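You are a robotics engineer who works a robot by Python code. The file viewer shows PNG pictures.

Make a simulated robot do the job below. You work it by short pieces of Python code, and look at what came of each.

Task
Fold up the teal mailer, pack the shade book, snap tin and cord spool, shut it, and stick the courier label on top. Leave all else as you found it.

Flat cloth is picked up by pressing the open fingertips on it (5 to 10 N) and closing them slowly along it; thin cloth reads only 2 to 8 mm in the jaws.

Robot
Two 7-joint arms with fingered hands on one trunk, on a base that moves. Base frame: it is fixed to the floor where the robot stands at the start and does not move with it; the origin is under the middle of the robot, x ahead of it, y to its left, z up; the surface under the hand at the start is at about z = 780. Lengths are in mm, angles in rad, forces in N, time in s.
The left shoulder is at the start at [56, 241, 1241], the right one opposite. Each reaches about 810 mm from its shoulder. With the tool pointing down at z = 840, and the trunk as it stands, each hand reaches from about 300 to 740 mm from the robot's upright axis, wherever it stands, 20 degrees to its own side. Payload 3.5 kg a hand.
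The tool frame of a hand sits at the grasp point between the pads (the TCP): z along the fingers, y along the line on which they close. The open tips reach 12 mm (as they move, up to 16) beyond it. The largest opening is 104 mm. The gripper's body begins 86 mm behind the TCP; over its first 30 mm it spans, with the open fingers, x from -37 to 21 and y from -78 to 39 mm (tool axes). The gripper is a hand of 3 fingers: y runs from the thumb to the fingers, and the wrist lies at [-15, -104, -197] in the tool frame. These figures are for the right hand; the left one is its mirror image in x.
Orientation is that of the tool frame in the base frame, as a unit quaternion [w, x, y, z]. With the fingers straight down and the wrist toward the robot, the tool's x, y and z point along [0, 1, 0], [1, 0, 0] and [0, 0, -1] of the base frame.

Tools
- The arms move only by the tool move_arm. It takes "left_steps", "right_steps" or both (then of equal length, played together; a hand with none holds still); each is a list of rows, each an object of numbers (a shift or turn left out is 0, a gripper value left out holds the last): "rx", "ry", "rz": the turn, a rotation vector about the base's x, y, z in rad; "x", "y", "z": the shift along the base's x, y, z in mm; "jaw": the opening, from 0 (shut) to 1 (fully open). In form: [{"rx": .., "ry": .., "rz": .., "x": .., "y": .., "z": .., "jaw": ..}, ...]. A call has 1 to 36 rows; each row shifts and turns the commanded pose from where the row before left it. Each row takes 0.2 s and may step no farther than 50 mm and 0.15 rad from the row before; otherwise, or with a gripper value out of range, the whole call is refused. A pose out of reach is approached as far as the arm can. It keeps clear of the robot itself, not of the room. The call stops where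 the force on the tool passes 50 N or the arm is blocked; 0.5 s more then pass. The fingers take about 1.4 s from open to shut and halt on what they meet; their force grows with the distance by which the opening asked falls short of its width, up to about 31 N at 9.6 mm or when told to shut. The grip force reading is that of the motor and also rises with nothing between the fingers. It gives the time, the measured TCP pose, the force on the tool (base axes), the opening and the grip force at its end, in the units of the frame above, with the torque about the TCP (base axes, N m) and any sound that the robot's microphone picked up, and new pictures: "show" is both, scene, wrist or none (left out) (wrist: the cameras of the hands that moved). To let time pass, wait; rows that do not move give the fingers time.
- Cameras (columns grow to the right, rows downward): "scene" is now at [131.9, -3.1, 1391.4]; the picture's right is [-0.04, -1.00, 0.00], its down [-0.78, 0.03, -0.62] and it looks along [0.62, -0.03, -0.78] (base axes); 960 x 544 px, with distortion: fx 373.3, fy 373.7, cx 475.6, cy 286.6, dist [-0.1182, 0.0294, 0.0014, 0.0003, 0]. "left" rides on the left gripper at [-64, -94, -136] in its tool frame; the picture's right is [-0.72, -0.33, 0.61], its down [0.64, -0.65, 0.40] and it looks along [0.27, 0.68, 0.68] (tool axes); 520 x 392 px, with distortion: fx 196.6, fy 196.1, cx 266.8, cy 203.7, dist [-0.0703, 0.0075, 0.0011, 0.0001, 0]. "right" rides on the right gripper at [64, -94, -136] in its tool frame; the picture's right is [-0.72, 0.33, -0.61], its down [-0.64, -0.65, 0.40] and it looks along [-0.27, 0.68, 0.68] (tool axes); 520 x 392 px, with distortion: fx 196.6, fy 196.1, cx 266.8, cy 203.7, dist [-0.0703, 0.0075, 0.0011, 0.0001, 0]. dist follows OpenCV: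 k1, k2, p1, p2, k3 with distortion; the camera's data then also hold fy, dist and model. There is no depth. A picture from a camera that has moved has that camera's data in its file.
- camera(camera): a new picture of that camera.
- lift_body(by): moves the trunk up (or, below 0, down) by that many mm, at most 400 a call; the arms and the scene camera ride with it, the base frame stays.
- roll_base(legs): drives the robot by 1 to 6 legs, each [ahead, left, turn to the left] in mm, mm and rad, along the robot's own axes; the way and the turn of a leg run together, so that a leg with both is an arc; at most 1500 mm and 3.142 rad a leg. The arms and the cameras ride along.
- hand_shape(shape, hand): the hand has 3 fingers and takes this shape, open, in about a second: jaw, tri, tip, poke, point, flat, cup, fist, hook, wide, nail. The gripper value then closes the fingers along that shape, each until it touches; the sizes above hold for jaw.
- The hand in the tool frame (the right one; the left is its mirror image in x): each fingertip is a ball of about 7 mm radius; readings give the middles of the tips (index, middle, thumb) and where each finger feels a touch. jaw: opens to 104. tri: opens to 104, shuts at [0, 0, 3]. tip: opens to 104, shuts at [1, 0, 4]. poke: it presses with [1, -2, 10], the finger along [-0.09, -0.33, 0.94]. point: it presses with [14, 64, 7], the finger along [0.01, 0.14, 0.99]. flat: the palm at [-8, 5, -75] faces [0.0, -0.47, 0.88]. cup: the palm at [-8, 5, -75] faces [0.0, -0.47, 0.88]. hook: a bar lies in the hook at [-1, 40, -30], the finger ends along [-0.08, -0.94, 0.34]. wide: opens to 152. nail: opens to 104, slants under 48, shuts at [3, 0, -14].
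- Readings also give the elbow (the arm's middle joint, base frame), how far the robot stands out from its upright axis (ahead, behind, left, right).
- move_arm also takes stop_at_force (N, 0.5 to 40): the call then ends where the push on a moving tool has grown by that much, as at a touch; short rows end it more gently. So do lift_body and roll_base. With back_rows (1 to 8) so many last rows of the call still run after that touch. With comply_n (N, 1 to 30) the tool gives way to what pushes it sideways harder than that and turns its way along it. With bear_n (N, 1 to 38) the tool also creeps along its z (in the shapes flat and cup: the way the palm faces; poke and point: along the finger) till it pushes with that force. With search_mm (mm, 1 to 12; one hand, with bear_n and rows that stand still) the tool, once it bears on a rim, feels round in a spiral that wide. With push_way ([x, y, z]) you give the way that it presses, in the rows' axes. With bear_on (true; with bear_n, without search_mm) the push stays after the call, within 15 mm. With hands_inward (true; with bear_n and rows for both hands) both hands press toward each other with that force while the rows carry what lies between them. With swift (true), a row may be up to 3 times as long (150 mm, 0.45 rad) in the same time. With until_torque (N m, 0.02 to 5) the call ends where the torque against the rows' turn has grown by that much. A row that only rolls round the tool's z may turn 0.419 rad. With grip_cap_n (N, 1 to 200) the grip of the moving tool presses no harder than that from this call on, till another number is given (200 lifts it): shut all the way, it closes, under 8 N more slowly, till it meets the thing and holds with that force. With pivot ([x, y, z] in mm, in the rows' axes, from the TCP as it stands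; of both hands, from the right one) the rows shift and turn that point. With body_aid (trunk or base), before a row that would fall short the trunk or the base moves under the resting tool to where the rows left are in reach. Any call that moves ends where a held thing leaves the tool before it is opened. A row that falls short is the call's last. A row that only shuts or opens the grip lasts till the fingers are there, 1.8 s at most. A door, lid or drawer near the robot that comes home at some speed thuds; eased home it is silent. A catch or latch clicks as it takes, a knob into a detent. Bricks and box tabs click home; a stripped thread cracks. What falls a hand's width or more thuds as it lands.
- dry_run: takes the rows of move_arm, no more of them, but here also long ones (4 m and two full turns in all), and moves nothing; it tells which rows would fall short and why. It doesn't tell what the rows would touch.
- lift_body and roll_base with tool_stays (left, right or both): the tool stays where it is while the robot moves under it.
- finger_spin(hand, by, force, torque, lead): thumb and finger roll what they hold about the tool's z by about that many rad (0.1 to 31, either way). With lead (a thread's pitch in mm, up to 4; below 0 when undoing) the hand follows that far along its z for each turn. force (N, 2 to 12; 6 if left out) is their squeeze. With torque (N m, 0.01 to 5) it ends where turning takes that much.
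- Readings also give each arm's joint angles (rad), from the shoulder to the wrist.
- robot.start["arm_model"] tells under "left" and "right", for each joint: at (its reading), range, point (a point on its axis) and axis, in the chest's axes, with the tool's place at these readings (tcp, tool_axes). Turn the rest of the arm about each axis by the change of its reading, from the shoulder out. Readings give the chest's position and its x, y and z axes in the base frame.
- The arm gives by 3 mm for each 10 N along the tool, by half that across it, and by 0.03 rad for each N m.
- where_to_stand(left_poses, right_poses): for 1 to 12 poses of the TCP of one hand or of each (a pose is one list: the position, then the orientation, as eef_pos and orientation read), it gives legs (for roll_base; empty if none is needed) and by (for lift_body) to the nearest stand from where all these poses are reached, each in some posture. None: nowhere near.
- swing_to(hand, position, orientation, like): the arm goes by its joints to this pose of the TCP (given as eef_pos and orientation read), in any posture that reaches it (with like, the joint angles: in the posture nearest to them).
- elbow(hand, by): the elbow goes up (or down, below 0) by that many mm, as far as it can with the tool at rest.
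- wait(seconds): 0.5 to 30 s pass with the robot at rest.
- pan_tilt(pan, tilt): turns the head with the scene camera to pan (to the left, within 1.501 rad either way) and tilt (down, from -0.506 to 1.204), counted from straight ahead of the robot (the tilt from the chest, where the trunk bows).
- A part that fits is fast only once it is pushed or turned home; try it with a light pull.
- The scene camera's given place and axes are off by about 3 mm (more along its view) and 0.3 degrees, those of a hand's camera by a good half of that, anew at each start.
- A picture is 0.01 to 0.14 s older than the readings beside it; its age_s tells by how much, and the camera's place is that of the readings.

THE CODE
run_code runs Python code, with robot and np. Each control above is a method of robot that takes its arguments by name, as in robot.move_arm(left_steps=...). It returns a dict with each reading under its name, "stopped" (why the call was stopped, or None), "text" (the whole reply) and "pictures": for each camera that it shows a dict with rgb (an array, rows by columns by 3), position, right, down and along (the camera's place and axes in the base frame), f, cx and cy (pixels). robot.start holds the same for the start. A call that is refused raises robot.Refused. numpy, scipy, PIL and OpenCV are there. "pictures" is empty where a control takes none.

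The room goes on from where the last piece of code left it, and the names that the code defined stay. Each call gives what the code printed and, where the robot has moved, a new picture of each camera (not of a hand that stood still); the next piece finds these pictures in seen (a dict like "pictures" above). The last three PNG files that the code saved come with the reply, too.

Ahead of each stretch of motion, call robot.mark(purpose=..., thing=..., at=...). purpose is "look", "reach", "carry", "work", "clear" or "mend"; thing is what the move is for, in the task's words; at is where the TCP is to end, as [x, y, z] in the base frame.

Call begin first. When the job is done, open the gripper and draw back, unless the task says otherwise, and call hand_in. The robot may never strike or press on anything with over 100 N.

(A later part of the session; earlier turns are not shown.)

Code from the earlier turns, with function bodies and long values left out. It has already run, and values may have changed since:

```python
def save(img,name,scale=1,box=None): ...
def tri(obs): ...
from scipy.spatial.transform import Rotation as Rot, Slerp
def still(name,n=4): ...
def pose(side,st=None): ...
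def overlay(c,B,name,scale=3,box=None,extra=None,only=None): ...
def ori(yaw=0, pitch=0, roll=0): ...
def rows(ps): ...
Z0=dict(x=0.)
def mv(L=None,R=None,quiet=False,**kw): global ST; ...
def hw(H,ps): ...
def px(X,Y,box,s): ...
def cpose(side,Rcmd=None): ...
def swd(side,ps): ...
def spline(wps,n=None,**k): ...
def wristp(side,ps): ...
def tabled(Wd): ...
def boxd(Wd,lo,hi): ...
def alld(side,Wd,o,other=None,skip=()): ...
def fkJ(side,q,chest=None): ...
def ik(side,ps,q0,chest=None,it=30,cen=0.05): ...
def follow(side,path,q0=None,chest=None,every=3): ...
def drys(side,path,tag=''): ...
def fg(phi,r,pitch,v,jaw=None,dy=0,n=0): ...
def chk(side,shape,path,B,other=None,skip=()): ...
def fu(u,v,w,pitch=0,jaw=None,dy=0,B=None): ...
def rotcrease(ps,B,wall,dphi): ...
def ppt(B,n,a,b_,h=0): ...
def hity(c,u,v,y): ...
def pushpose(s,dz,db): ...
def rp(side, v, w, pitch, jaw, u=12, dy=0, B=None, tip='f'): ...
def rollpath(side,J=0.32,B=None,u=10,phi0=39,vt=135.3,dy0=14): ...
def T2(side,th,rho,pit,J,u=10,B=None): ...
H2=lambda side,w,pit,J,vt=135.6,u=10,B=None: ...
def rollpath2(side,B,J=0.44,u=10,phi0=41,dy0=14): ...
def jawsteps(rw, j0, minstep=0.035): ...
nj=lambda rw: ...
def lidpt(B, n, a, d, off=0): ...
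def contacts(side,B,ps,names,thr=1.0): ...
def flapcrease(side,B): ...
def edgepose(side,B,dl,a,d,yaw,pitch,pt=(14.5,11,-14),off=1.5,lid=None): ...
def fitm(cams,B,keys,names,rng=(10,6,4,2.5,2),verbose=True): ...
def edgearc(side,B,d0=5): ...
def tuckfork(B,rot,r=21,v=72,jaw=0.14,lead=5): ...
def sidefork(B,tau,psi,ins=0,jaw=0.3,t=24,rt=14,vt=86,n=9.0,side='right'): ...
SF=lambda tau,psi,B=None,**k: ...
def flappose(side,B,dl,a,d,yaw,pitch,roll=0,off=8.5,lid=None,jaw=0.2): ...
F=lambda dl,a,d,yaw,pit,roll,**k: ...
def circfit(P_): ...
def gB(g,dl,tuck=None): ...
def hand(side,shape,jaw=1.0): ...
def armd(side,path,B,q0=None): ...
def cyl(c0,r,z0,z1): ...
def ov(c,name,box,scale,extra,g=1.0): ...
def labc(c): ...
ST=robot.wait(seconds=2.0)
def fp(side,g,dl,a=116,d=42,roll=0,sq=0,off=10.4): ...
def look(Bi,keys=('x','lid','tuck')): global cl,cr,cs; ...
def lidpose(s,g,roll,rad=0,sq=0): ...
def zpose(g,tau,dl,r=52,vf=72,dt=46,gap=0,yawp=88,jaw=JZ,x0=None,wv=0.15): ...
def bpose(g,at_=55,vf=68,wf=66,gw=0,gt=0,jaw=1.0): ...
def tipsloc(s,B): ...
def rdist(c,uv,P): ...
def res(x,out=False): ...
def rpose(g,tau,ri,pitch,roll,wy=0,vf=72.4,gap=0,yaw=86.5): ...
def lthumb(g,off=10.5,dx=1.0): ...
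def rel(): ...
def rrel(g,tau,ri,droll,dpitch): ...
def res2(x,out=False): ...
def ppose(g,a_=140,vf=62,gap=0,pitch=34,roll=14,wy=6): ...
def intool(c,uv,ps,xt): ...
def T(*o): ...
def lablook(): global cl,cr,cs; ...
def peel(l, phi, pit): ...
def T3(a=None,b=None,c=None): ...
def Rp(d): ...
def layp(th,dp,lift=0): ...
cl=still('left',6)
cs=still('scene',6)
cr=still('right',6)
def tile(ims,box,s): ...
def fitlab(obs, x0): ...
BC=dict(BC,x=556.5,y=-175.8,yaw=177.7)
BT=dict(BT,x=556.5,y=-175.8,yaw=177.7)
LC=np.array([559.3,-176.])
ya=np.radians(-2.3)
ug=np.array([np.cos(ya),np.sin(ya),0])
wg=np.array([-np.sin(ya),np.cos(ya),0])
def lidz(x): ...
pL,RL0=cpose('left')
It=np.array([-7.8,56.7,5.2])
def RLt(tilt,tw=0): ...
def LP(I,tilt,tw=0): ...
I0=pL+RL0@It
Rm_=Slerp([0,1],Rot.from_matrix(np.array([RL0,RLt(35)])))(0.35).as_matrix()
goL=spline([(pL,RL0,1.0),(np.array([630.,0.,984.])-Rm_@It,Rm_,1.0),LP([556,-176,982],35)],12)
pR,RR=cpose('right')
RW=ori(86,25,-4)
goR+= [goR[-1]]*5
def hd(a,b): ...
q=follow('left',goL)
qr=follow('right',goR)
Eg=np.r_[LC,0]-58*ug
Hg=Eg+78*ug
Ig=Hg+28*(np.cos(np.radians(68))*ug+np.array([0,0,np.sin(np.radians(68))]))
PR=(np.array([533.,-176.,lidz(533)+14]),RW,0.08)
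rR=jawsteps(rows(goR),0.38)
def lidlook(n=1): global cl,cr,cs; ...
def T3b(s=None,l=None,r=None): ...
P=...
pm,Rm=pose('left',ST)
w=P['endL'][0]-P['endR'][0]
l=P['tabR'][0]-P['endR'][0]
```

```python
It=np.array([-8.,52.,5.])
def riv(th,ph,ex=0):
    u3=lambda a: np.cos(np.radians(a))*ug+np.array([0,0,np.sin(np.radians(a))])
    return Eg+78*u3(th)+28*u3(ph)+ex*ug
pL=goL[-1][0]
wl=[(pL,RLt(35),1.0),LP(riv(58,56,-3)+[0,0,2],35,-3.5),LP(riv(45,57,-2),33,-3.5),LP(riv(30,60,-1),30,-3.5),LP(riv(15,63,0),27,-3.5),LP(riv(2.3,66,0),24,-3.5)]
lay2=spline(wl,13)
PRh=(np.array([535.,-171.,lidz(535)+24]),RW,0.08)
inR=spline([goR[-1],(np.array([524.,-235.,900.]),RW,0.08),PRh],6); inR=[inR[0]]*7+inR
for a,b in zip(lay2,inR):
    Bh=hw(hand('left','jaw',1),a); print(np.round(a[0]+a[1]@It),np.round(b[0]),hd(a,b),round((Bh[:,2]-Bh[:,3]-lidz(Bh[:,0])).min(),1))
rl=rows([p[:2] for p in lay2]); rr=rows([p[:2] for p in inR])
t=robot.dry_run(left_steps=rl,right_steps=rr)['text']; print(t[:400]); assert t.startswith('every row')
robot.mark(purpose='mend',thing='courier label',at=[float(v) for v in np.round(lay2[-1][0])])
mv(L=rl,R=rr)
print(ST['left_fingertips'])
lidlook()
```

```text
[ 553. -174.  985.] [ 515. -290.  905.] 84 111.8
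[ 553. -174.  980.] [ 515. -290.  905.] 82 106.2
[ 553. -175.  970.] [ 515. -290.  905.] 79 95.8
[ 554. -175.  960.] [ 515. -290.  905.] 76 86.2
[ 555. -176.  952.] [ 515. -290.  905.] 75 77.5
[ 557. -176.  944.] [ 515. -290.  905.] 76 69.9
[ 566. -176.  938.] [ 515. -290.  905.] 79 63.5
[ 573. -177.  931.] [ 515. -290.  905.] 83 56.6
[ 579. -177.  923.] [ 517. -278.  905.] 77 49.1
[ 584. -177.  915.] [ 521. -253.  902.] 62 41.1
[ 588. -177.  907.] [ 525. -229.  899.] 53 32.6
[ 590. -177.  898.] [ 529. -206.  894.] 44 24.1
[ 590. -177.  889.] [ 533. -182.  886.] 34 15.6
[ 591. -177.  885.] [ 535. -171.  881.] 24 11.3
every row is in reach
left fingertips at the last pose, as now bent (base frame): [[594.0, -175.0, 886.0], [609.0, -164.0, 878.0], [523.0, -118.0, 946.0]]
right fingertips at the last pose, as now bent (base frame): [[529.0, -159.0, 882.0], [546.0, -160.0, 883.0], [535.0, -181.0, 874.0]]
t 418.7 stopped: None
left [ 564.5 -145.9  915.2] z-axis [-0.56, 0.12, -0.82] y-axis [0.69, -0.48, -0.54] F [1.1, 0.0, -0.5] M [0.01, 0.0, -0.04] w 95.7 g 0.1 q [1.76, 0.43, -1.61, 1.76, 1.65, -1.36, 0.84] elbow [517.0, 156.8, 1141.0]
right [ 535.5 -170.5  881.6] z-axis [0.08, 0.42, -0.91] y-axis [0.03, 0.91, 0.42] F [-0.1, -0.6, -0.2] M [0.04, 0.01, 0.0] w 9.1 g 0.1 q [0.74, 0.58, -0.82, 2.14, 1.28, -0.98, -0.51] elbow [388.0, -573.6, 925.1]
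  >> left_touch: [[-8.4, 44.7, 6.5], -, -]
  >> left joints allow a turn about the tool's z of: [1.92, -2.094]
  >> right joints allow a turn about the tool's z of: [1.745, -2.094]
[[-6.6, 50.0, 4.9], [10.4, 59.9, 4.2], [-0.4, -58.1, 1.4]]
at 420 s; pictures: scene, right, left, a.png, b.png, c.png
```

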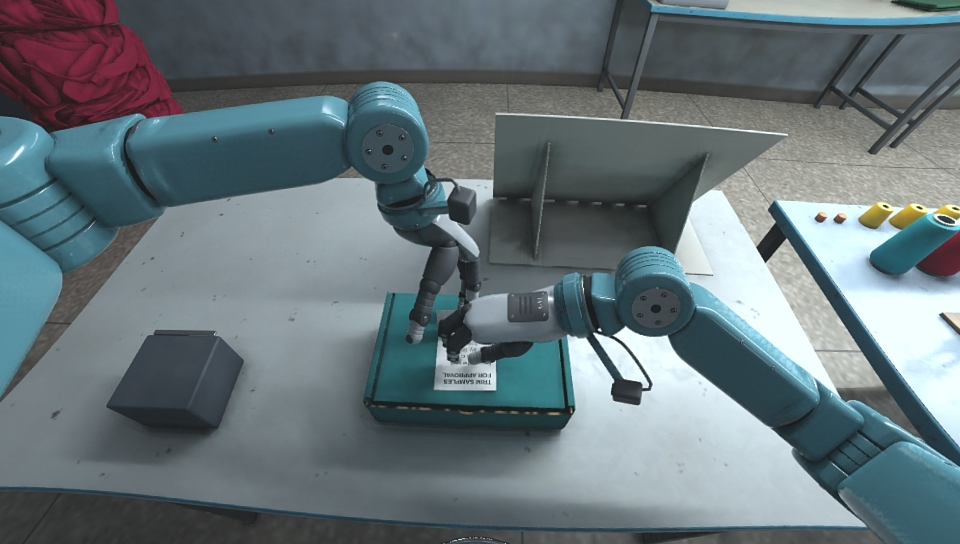

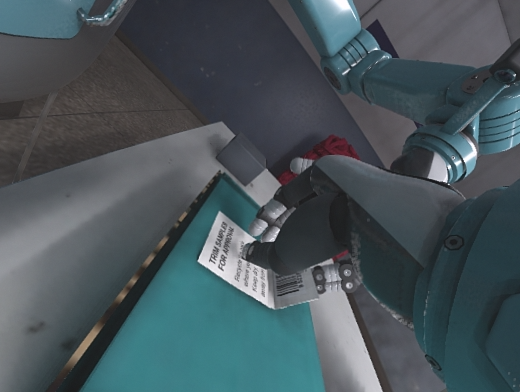

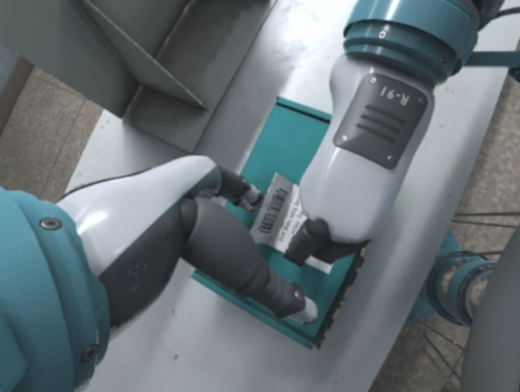

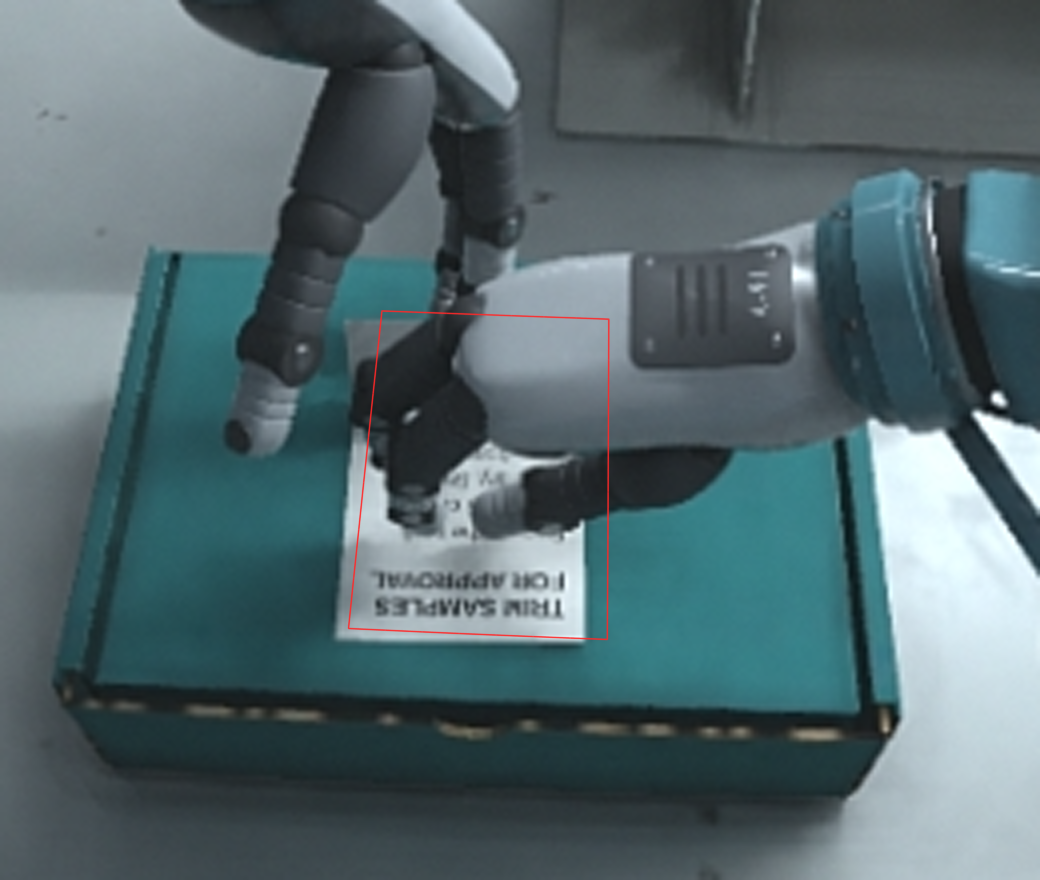

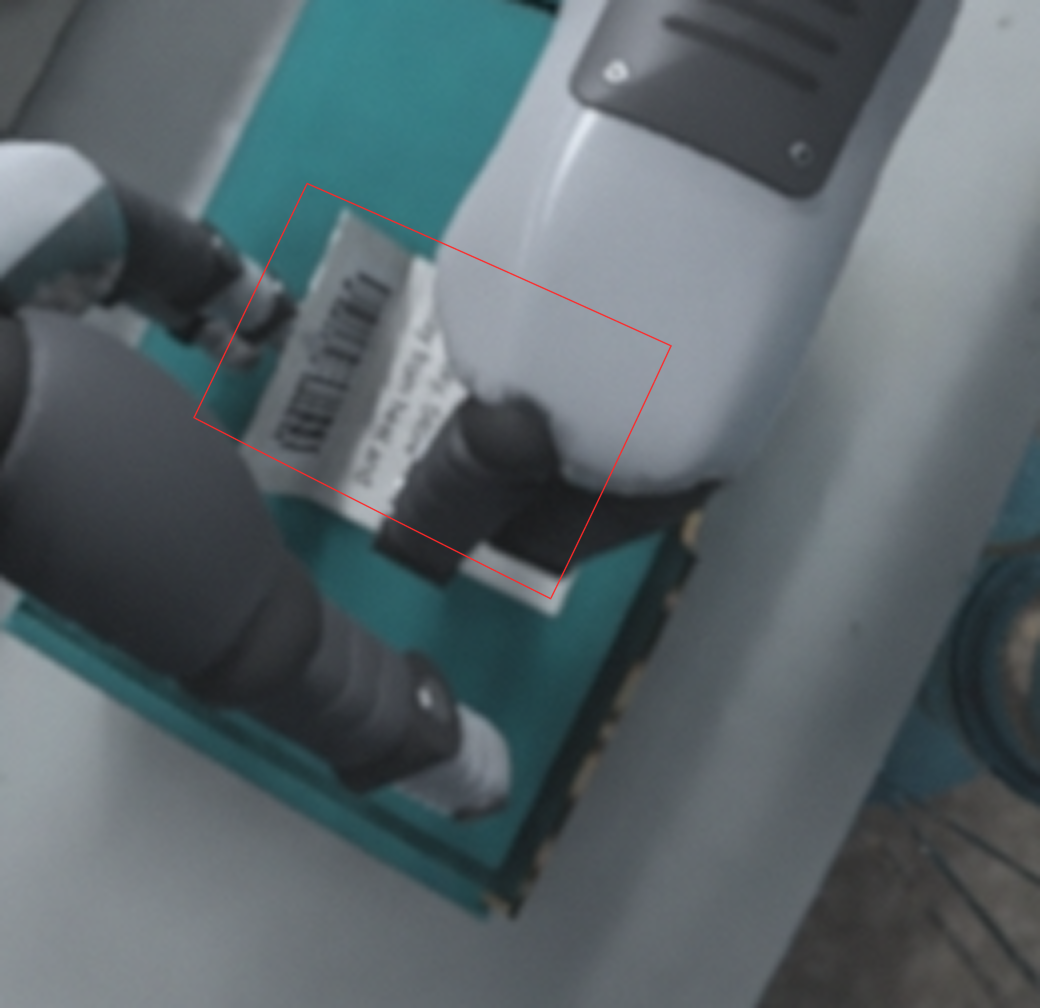

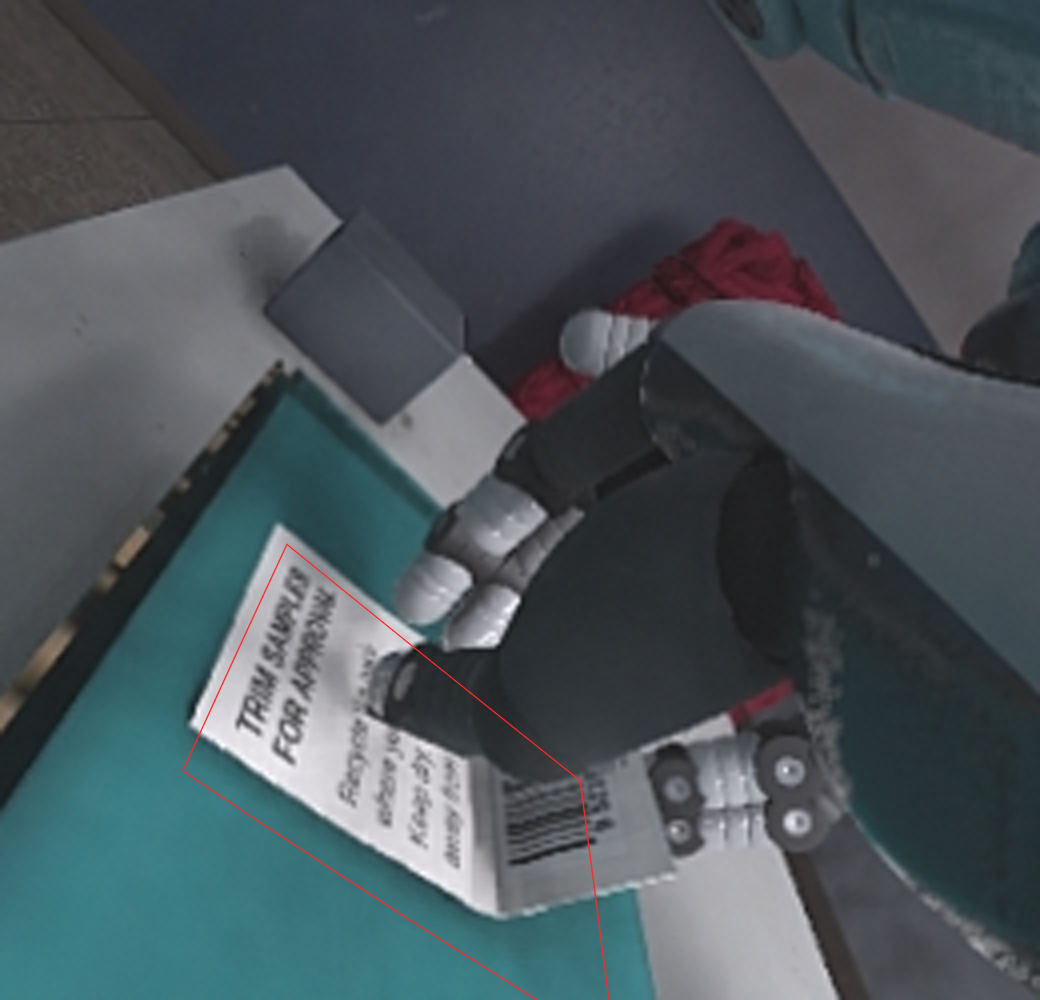

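```python
robot.mark(purpose='work',thing='courier label',at=[538,-164,872])
mv(R=[dict(z=-4.,y=5.,x=2.),dict(z=-4.,y=2.,x=1.),Z0,Z0,Z0,Z0,Z0],bear_n=14,push_way=[0,0,-1],bear_on=True)
print(ST['right_fingertips'],ST['left_fingertips'])
lidlook()
```

```text
t 421.9 stopped: None
left [ 563.7 -145.6  916. ] z-axis [-0.56, 0.12, -0.82] y-axis [0.69, -0.48, -0.54] F [-1.5, 0.3, 0.0] M [0.03, -0.04, -0.01] w 97.7 g 0.0 q [1.76, 0.43, -1.61, 1.76, 1.66, -1.36, 0.84] elbow [519.3, 158.8, 1139.1]
right [ 538.1 -163.3  872.5] z-axis [0.09, 0.42, -0.9] y-axis [0.03, 0.9, 0.43] F [-0.4, -0.1, 16.5] M [-0.08, 0.06, 0.01] w 9.4 g 0.1 q [0.72, 0.56, -0.83, 2.1, 1.27, -0.95, -0.54] elbow [384.8, -565.5, 918.1]
  >> left_mean force: [-0.22, 0.07, -0.76]
  >> right_mean force: [-0.81, -2.96, 14.86]
  >> right_still pressing with: 14
  >> right_touch: [-, -, [2.7, -10.4, 10.2]]
  >> right joints allow a turn about the tool's z of: [1.745, -1.92]
[[6.4, 11.0, 4.4], [-10.3, 11.6, 4.5], [0.4, -7.8, 2.0]] [[-6.2, 55.8, 2.6], [10.4, 59.9, 4.2], [-0.4, -58.1, 1.4]]
at 423 s; pictures: scene, right, a.png, b.png, c.png
```

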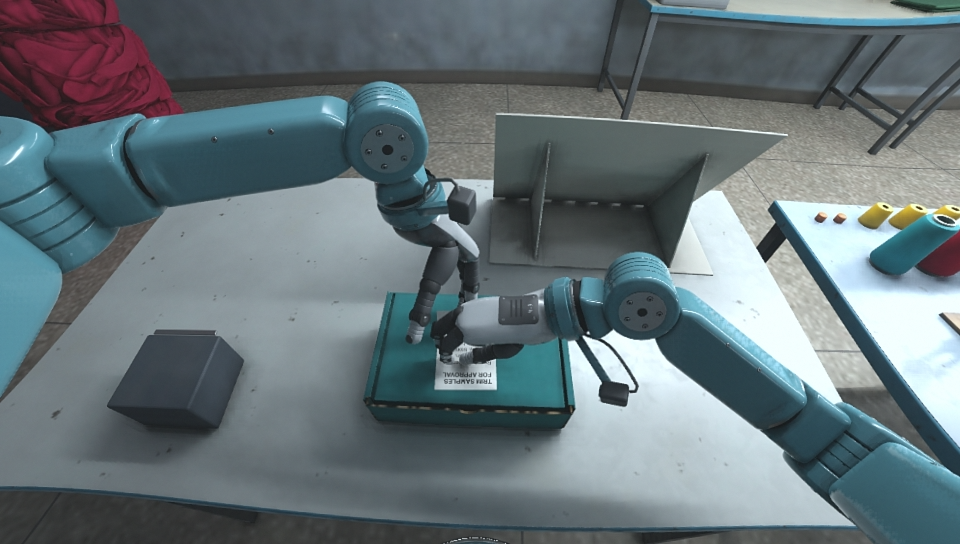

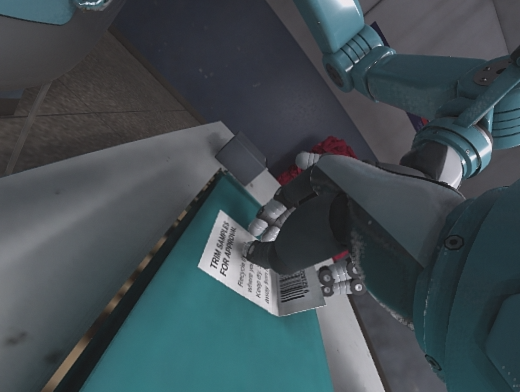

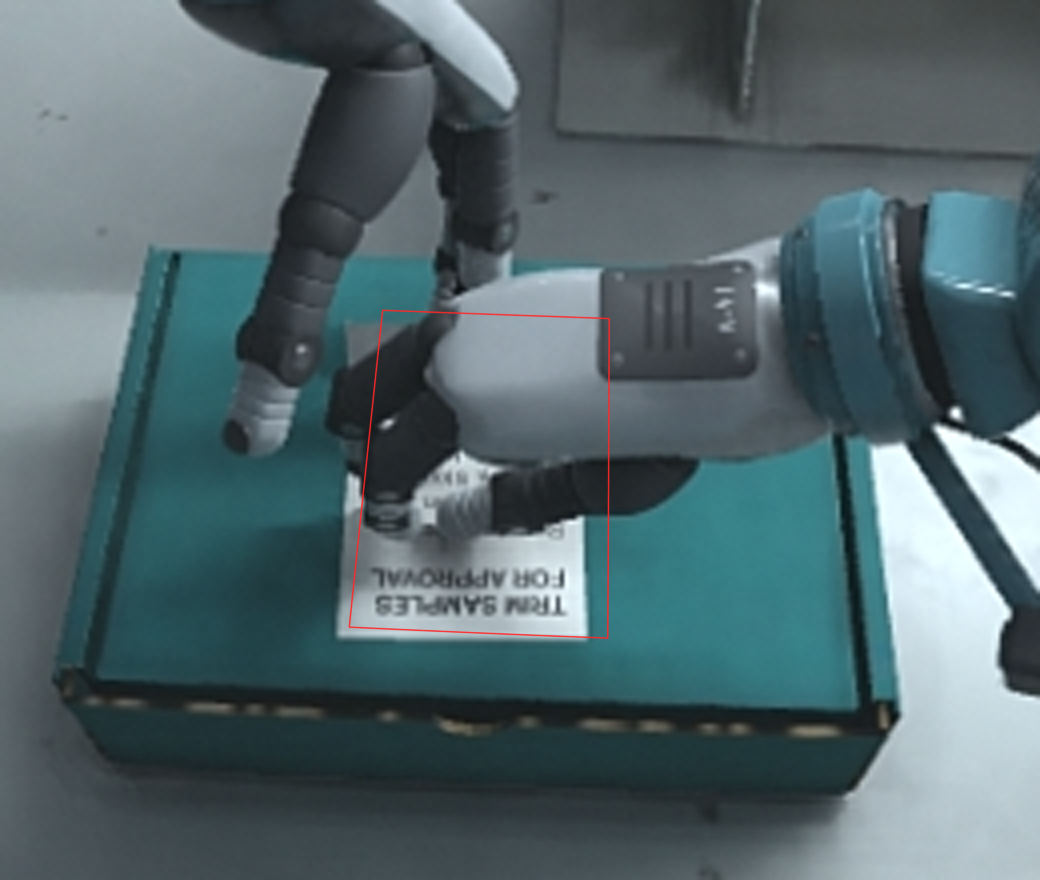

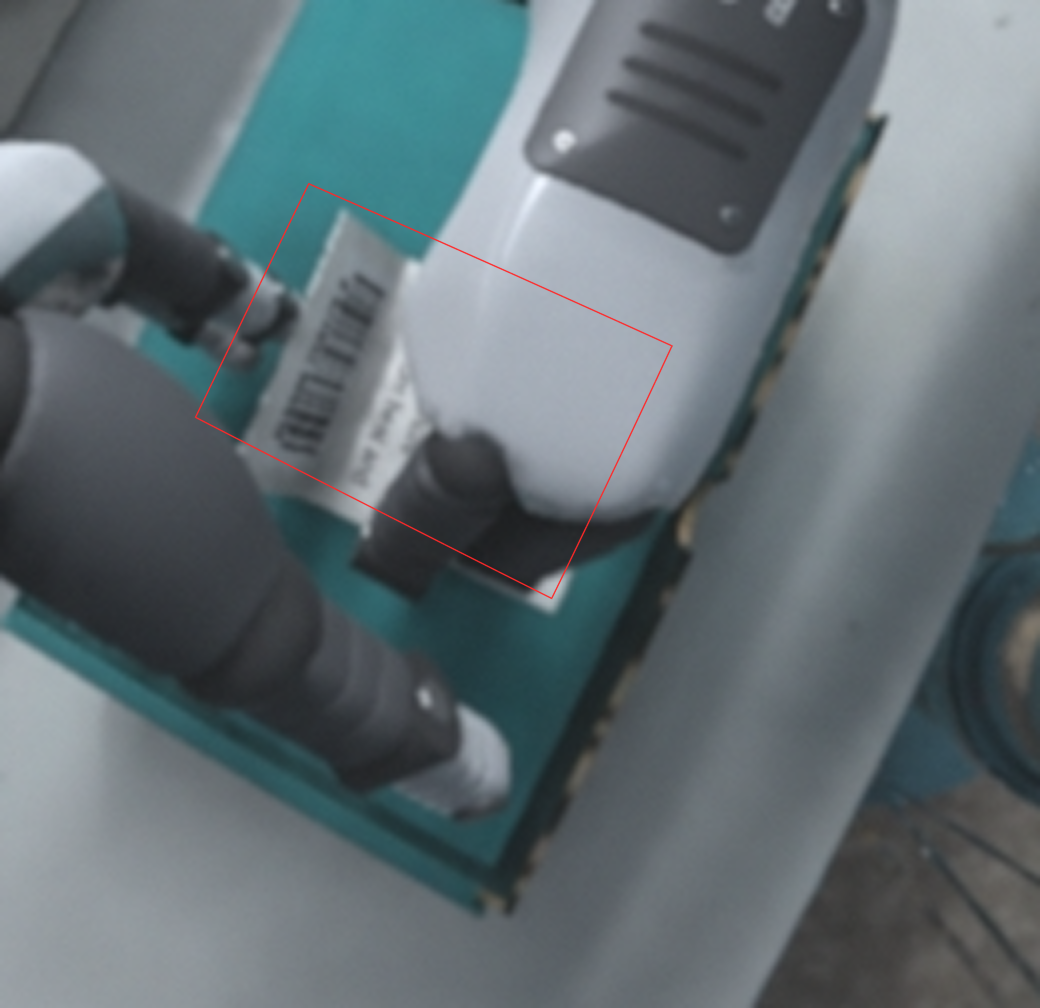

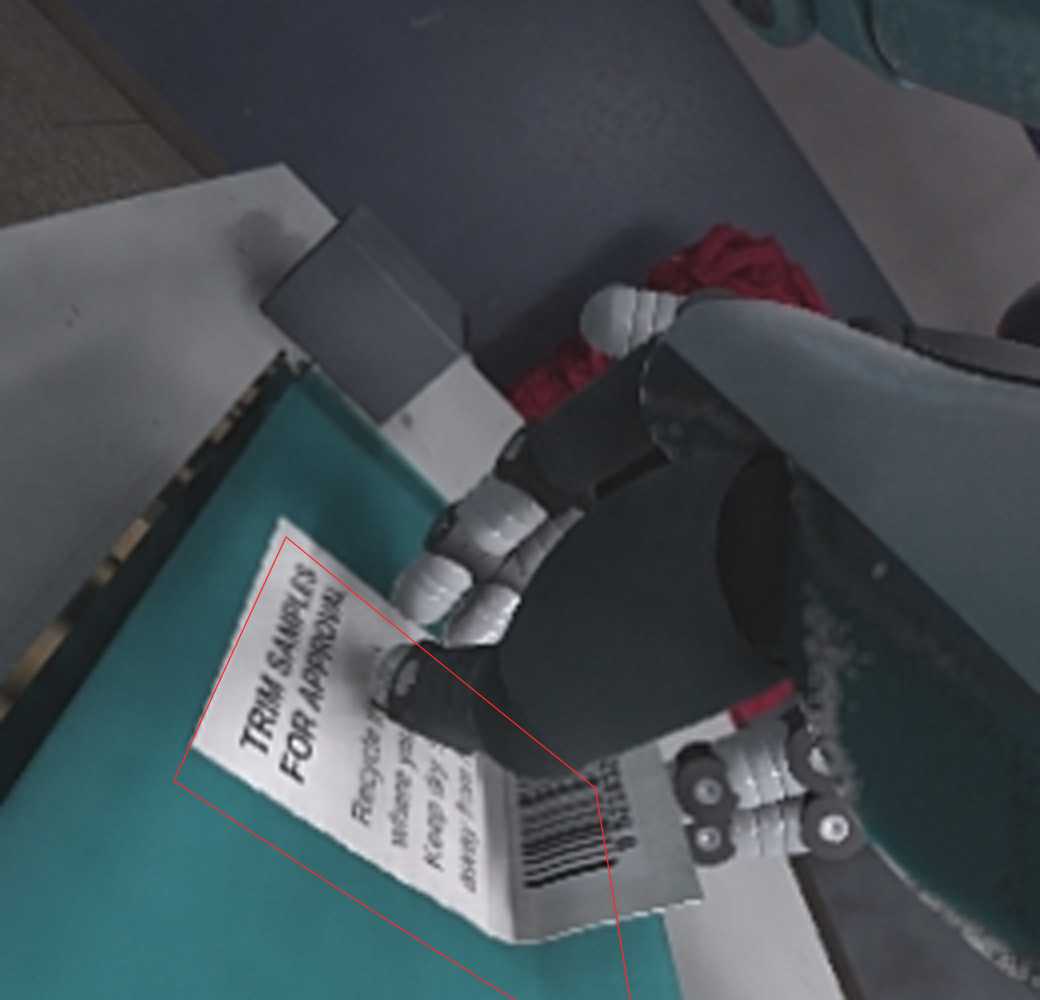

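```python
pL,RL=lay2[-1][0],lay2[-1][1]
It=np.array([-8.,50.,5.]); I=pL+RL@It; print(I)
axt=np.cos(np.radians(66))*ug+np.array([0,0,np.sin(np.radians(66))])
def TW(a,d=(0,0,0)):
    R=Rot.from_rotvec(axt*np.radians(a)).as_matrix()@RL; return (I+np.array(d,float)-R@It,R,1.0)
tw=[TW(-60*k/9,(3*k/9,0,-1*k/9)) for k in range(10)]
pr=(pose('right',ST)[0],RW,0.08)
for a in tw:
    Bh=hw(hand('left','jaw',1),a); print(np.round(a[0]),hd(a,pr),round((Bh[:,2]-Bh[:,3]-lidz(Bh[:,0])).min(),1),swd('left',a))
chk('left','jaw',tw,BC); armd('left',tw,BC)
rl=rows([p[:2] for p in tw]); t=robot.dry_run(left_steps=rl)['text']; print(t[:300]); assert t.startswith('every row')
robot.mark(purpose='mend',thing='courier label',at=[float(v) for v in np.round(tw[-1][0])])
mv(L=rl,stop_at_force=7)
print(ST['right_fingertips'],ST['left_fingertips'])
lidlook()
```

```text
[ 589.2 -176.3  885.6]
[ 561. -146.  915.] 26 11.3 409
[ 565. -142.  914.] 29 10.6 413
[ 569. -138.  912.] 33 10.0 420
[ 574. -135.  910.] 35 9.5 428
[ 579. -132.  908.] 38 9.1 437
[ 584. -130.  905.] 41 8.9 447
[ 589. -129.  903.] 40 8.7 458
[ 595. -128.  901.] 40 8.7 470
[ 600. -128.  898.] 40 8.9 482
[ 606. -129.  896.] 39 9.1 495
lid:11/409 lid:10/413 lid:10/420 lid:9/428 lid:9/437 lid:8/447 lid:8/458 lid:8/470 lid:8/482 lid:9/495
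arm [180, 175, 170, 165, 159, 152, 144, 136, 127, 118]
every row is in reach
left fingertips at the last pose, as now bent (base frame): [[598.0, -181.0, 884.0], [613.0, -185.0, 876.0], [614.0, -71.0, 907.0]]
t 427.6 stopped: None
left [ 609.3 -128.   896.5] z-axis [-0.4, 0.22, -0.89] y-axis [-0.08, -0.98, -0.2] F [0.1, -0.4, -0.8] M [0.01, 0.01, 0.0] w 97.7 g 0.0 q [1.56, 0.35, -1.41, 1.29, 1.94, -1.49, -0.56] elbow [522.2, 134.5, 1083.5]
right [ 537.2 -162.6  873.2] z-axis [0.09, 0.42, -0.9] y-axis [0.03, 0.9, 0.43] F [-0.5, 1.2, 12.4] M [-0.06, 0.06, -0.02] w 10.1 g 0.1 q [0.73, 0.56, -0.83, 2.11, 1.27, -0.96, -0.52] elbow [388.8, -566.2, 921.3]
  >> right_still pressing with: 14
  >> right_touch: [-, -, [3.4, -15.4, 12.0]]
  >> left joints allow a turn about the tool's z of: [0.698, -3.142]
[[6.4, 11.0, 4.4], [-10.3, 11.6, 4.5], [0.6, -12.1, 3.3]] [[-5.7, 53.9, 2.9], [10.4, 59.9, 4.2], [-0.4, -58.1, 1.4]]
at 429 s; pictures: scene, left, a.png, b.png, c.png
```

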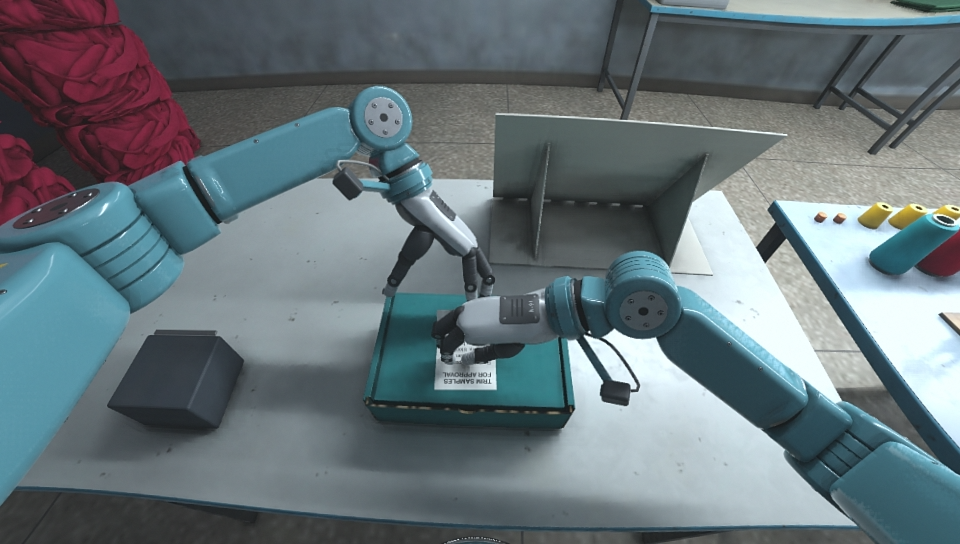

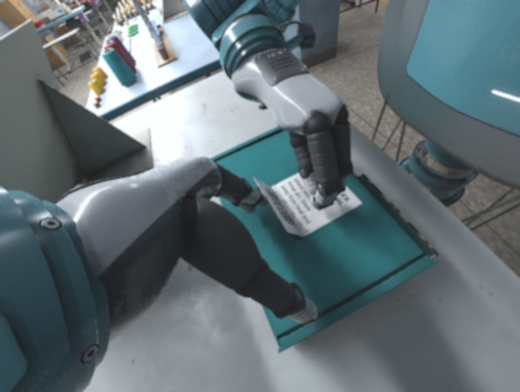

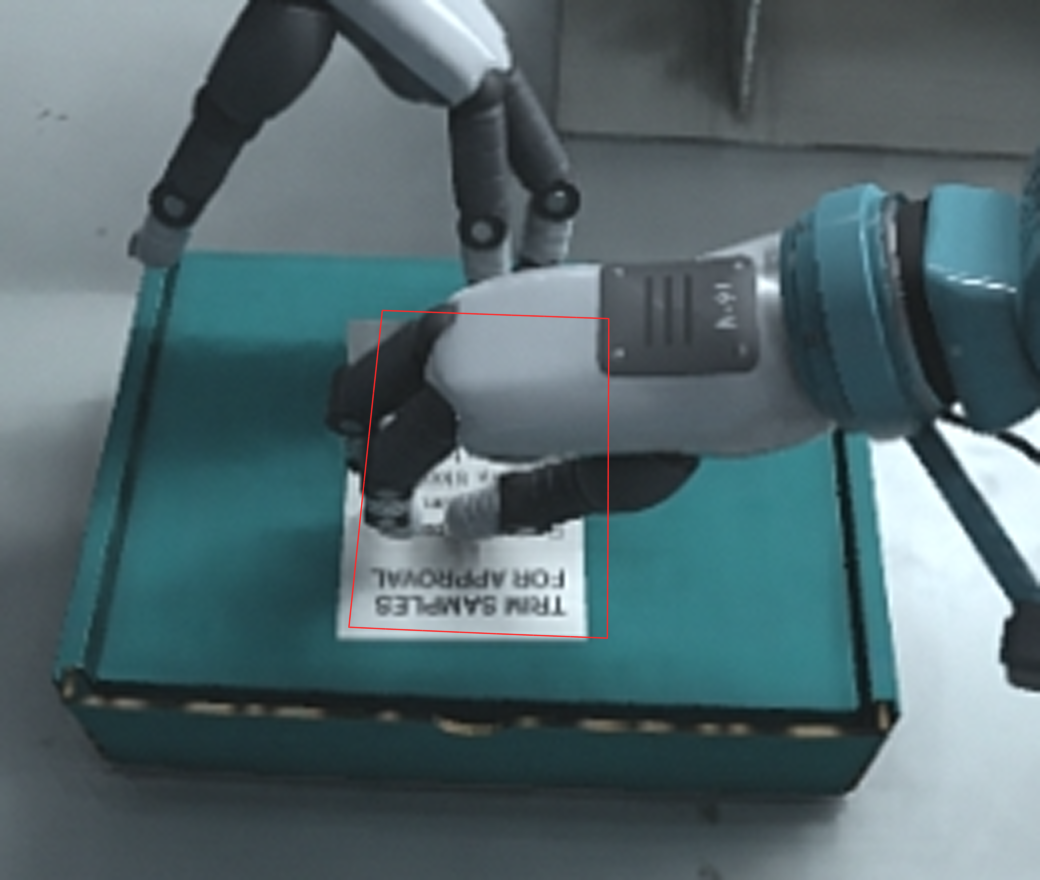

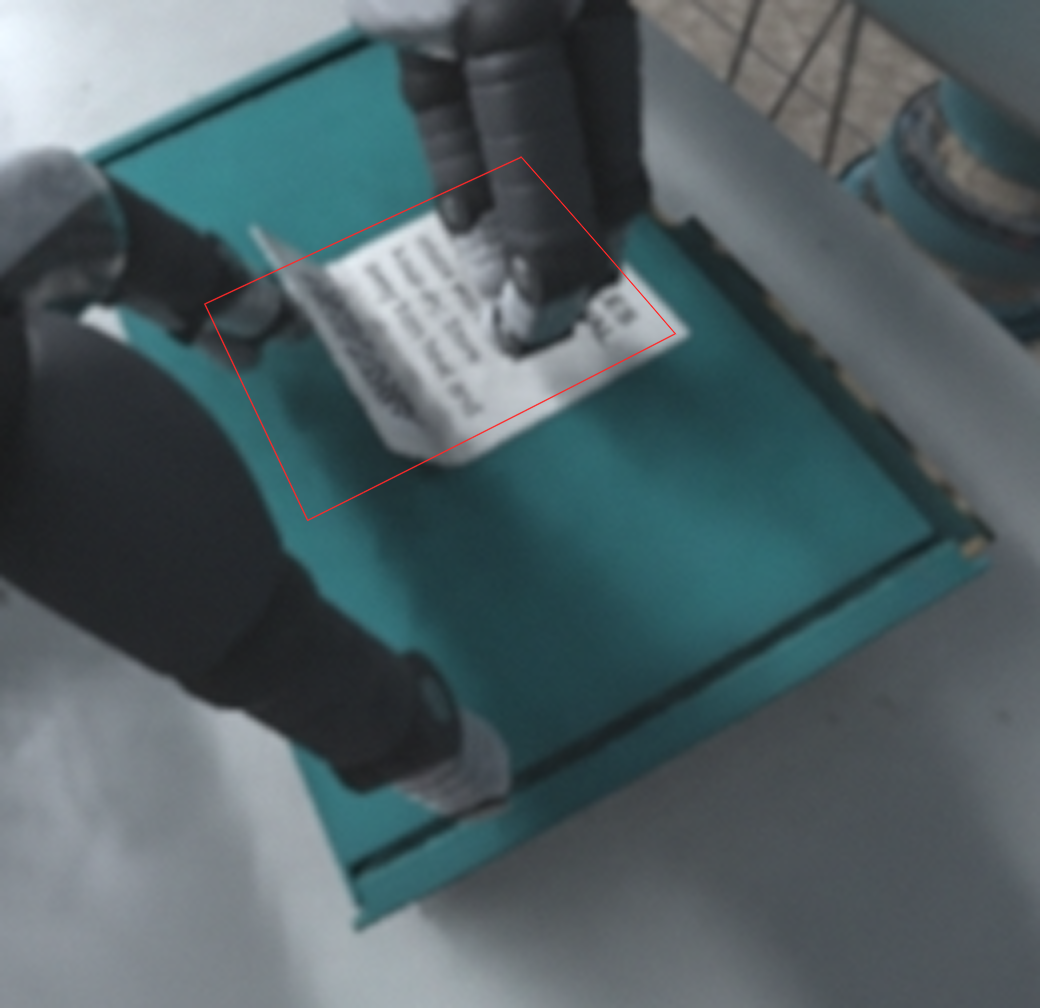

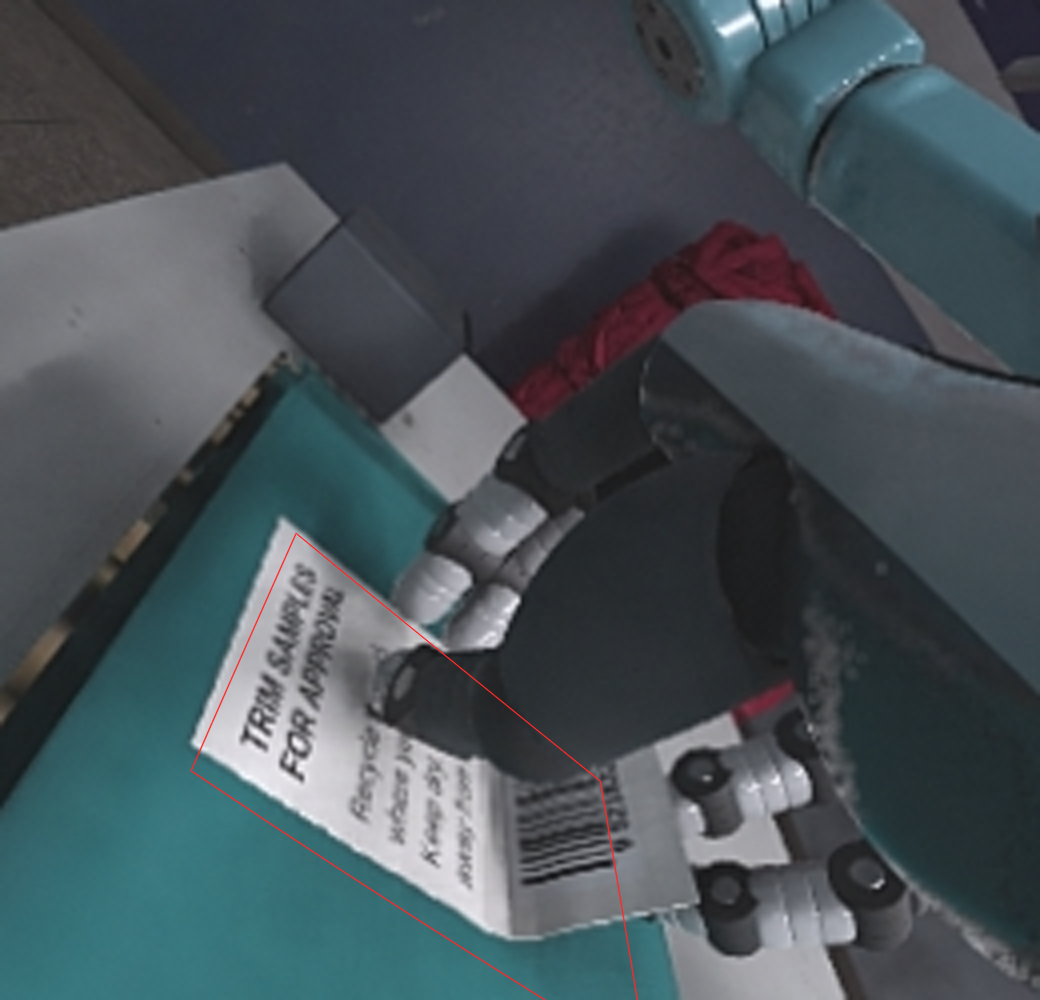

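```python
robot.mark(purpose='clear',thing='courier label',at=[636,-129,900])
mv(L=[dict(x=5.),dict(x=5.),dict(x=5.,z=1.),dict(x=5.,z=1.),dict(x=5.,z=1.),dict(x=5.,z=1.)],stop_at_force=3.2)
print(ST['right_fingertips'],ST['left_fingertips'])
lidlook()
```

```text
t 431.2 stopped: None
left [ 638.4 -128.4  898.7] z-axis [-0.4, 0.22, -0.89] y-axis [-0.08, -0.97, -0.21] F [0.9, -0.2, -0.8] M [-0.02, 0.03, -0.03] w 97.7 g 0.1 q [1.58, 0.26, -1.42, 1.07, 1.96, -1.54, -0.68] elbow [526.0, 108.4, 1094.9]
right [ 537.7 -162.7  873.1] z-axis [0.09, 0.42, -0.9] y-axis [0.03, 0.9, 0.43] F [-2.7, -0.7, 13.5] M [-0.11, 0.09, 0.0] w 10.0 g 0.1 q [0.73, 0.55, -0.84, 2.1, 1.27, -0.96, -0.53] elbow [388.0, -564.3, 920.1]
  >> right_still pressing with: 14
  >> right_touch: [-, -, [3.6, -14.7, 11.6]]
  >> left joints allow a turn about the tool's z of: [0.524, -2.967]
[[6.4, 11.0, 4.4], [-10.3, 11.6, 4.5], [0.6, -12.1, 3.3]] [[-5.7, 53.9, 2.9], [10.4, 59.9, 4.2], [-0.4, -58.1, 1.4]]
at 432 s; pictures: scene, left, a.png, b.png, c.png
```

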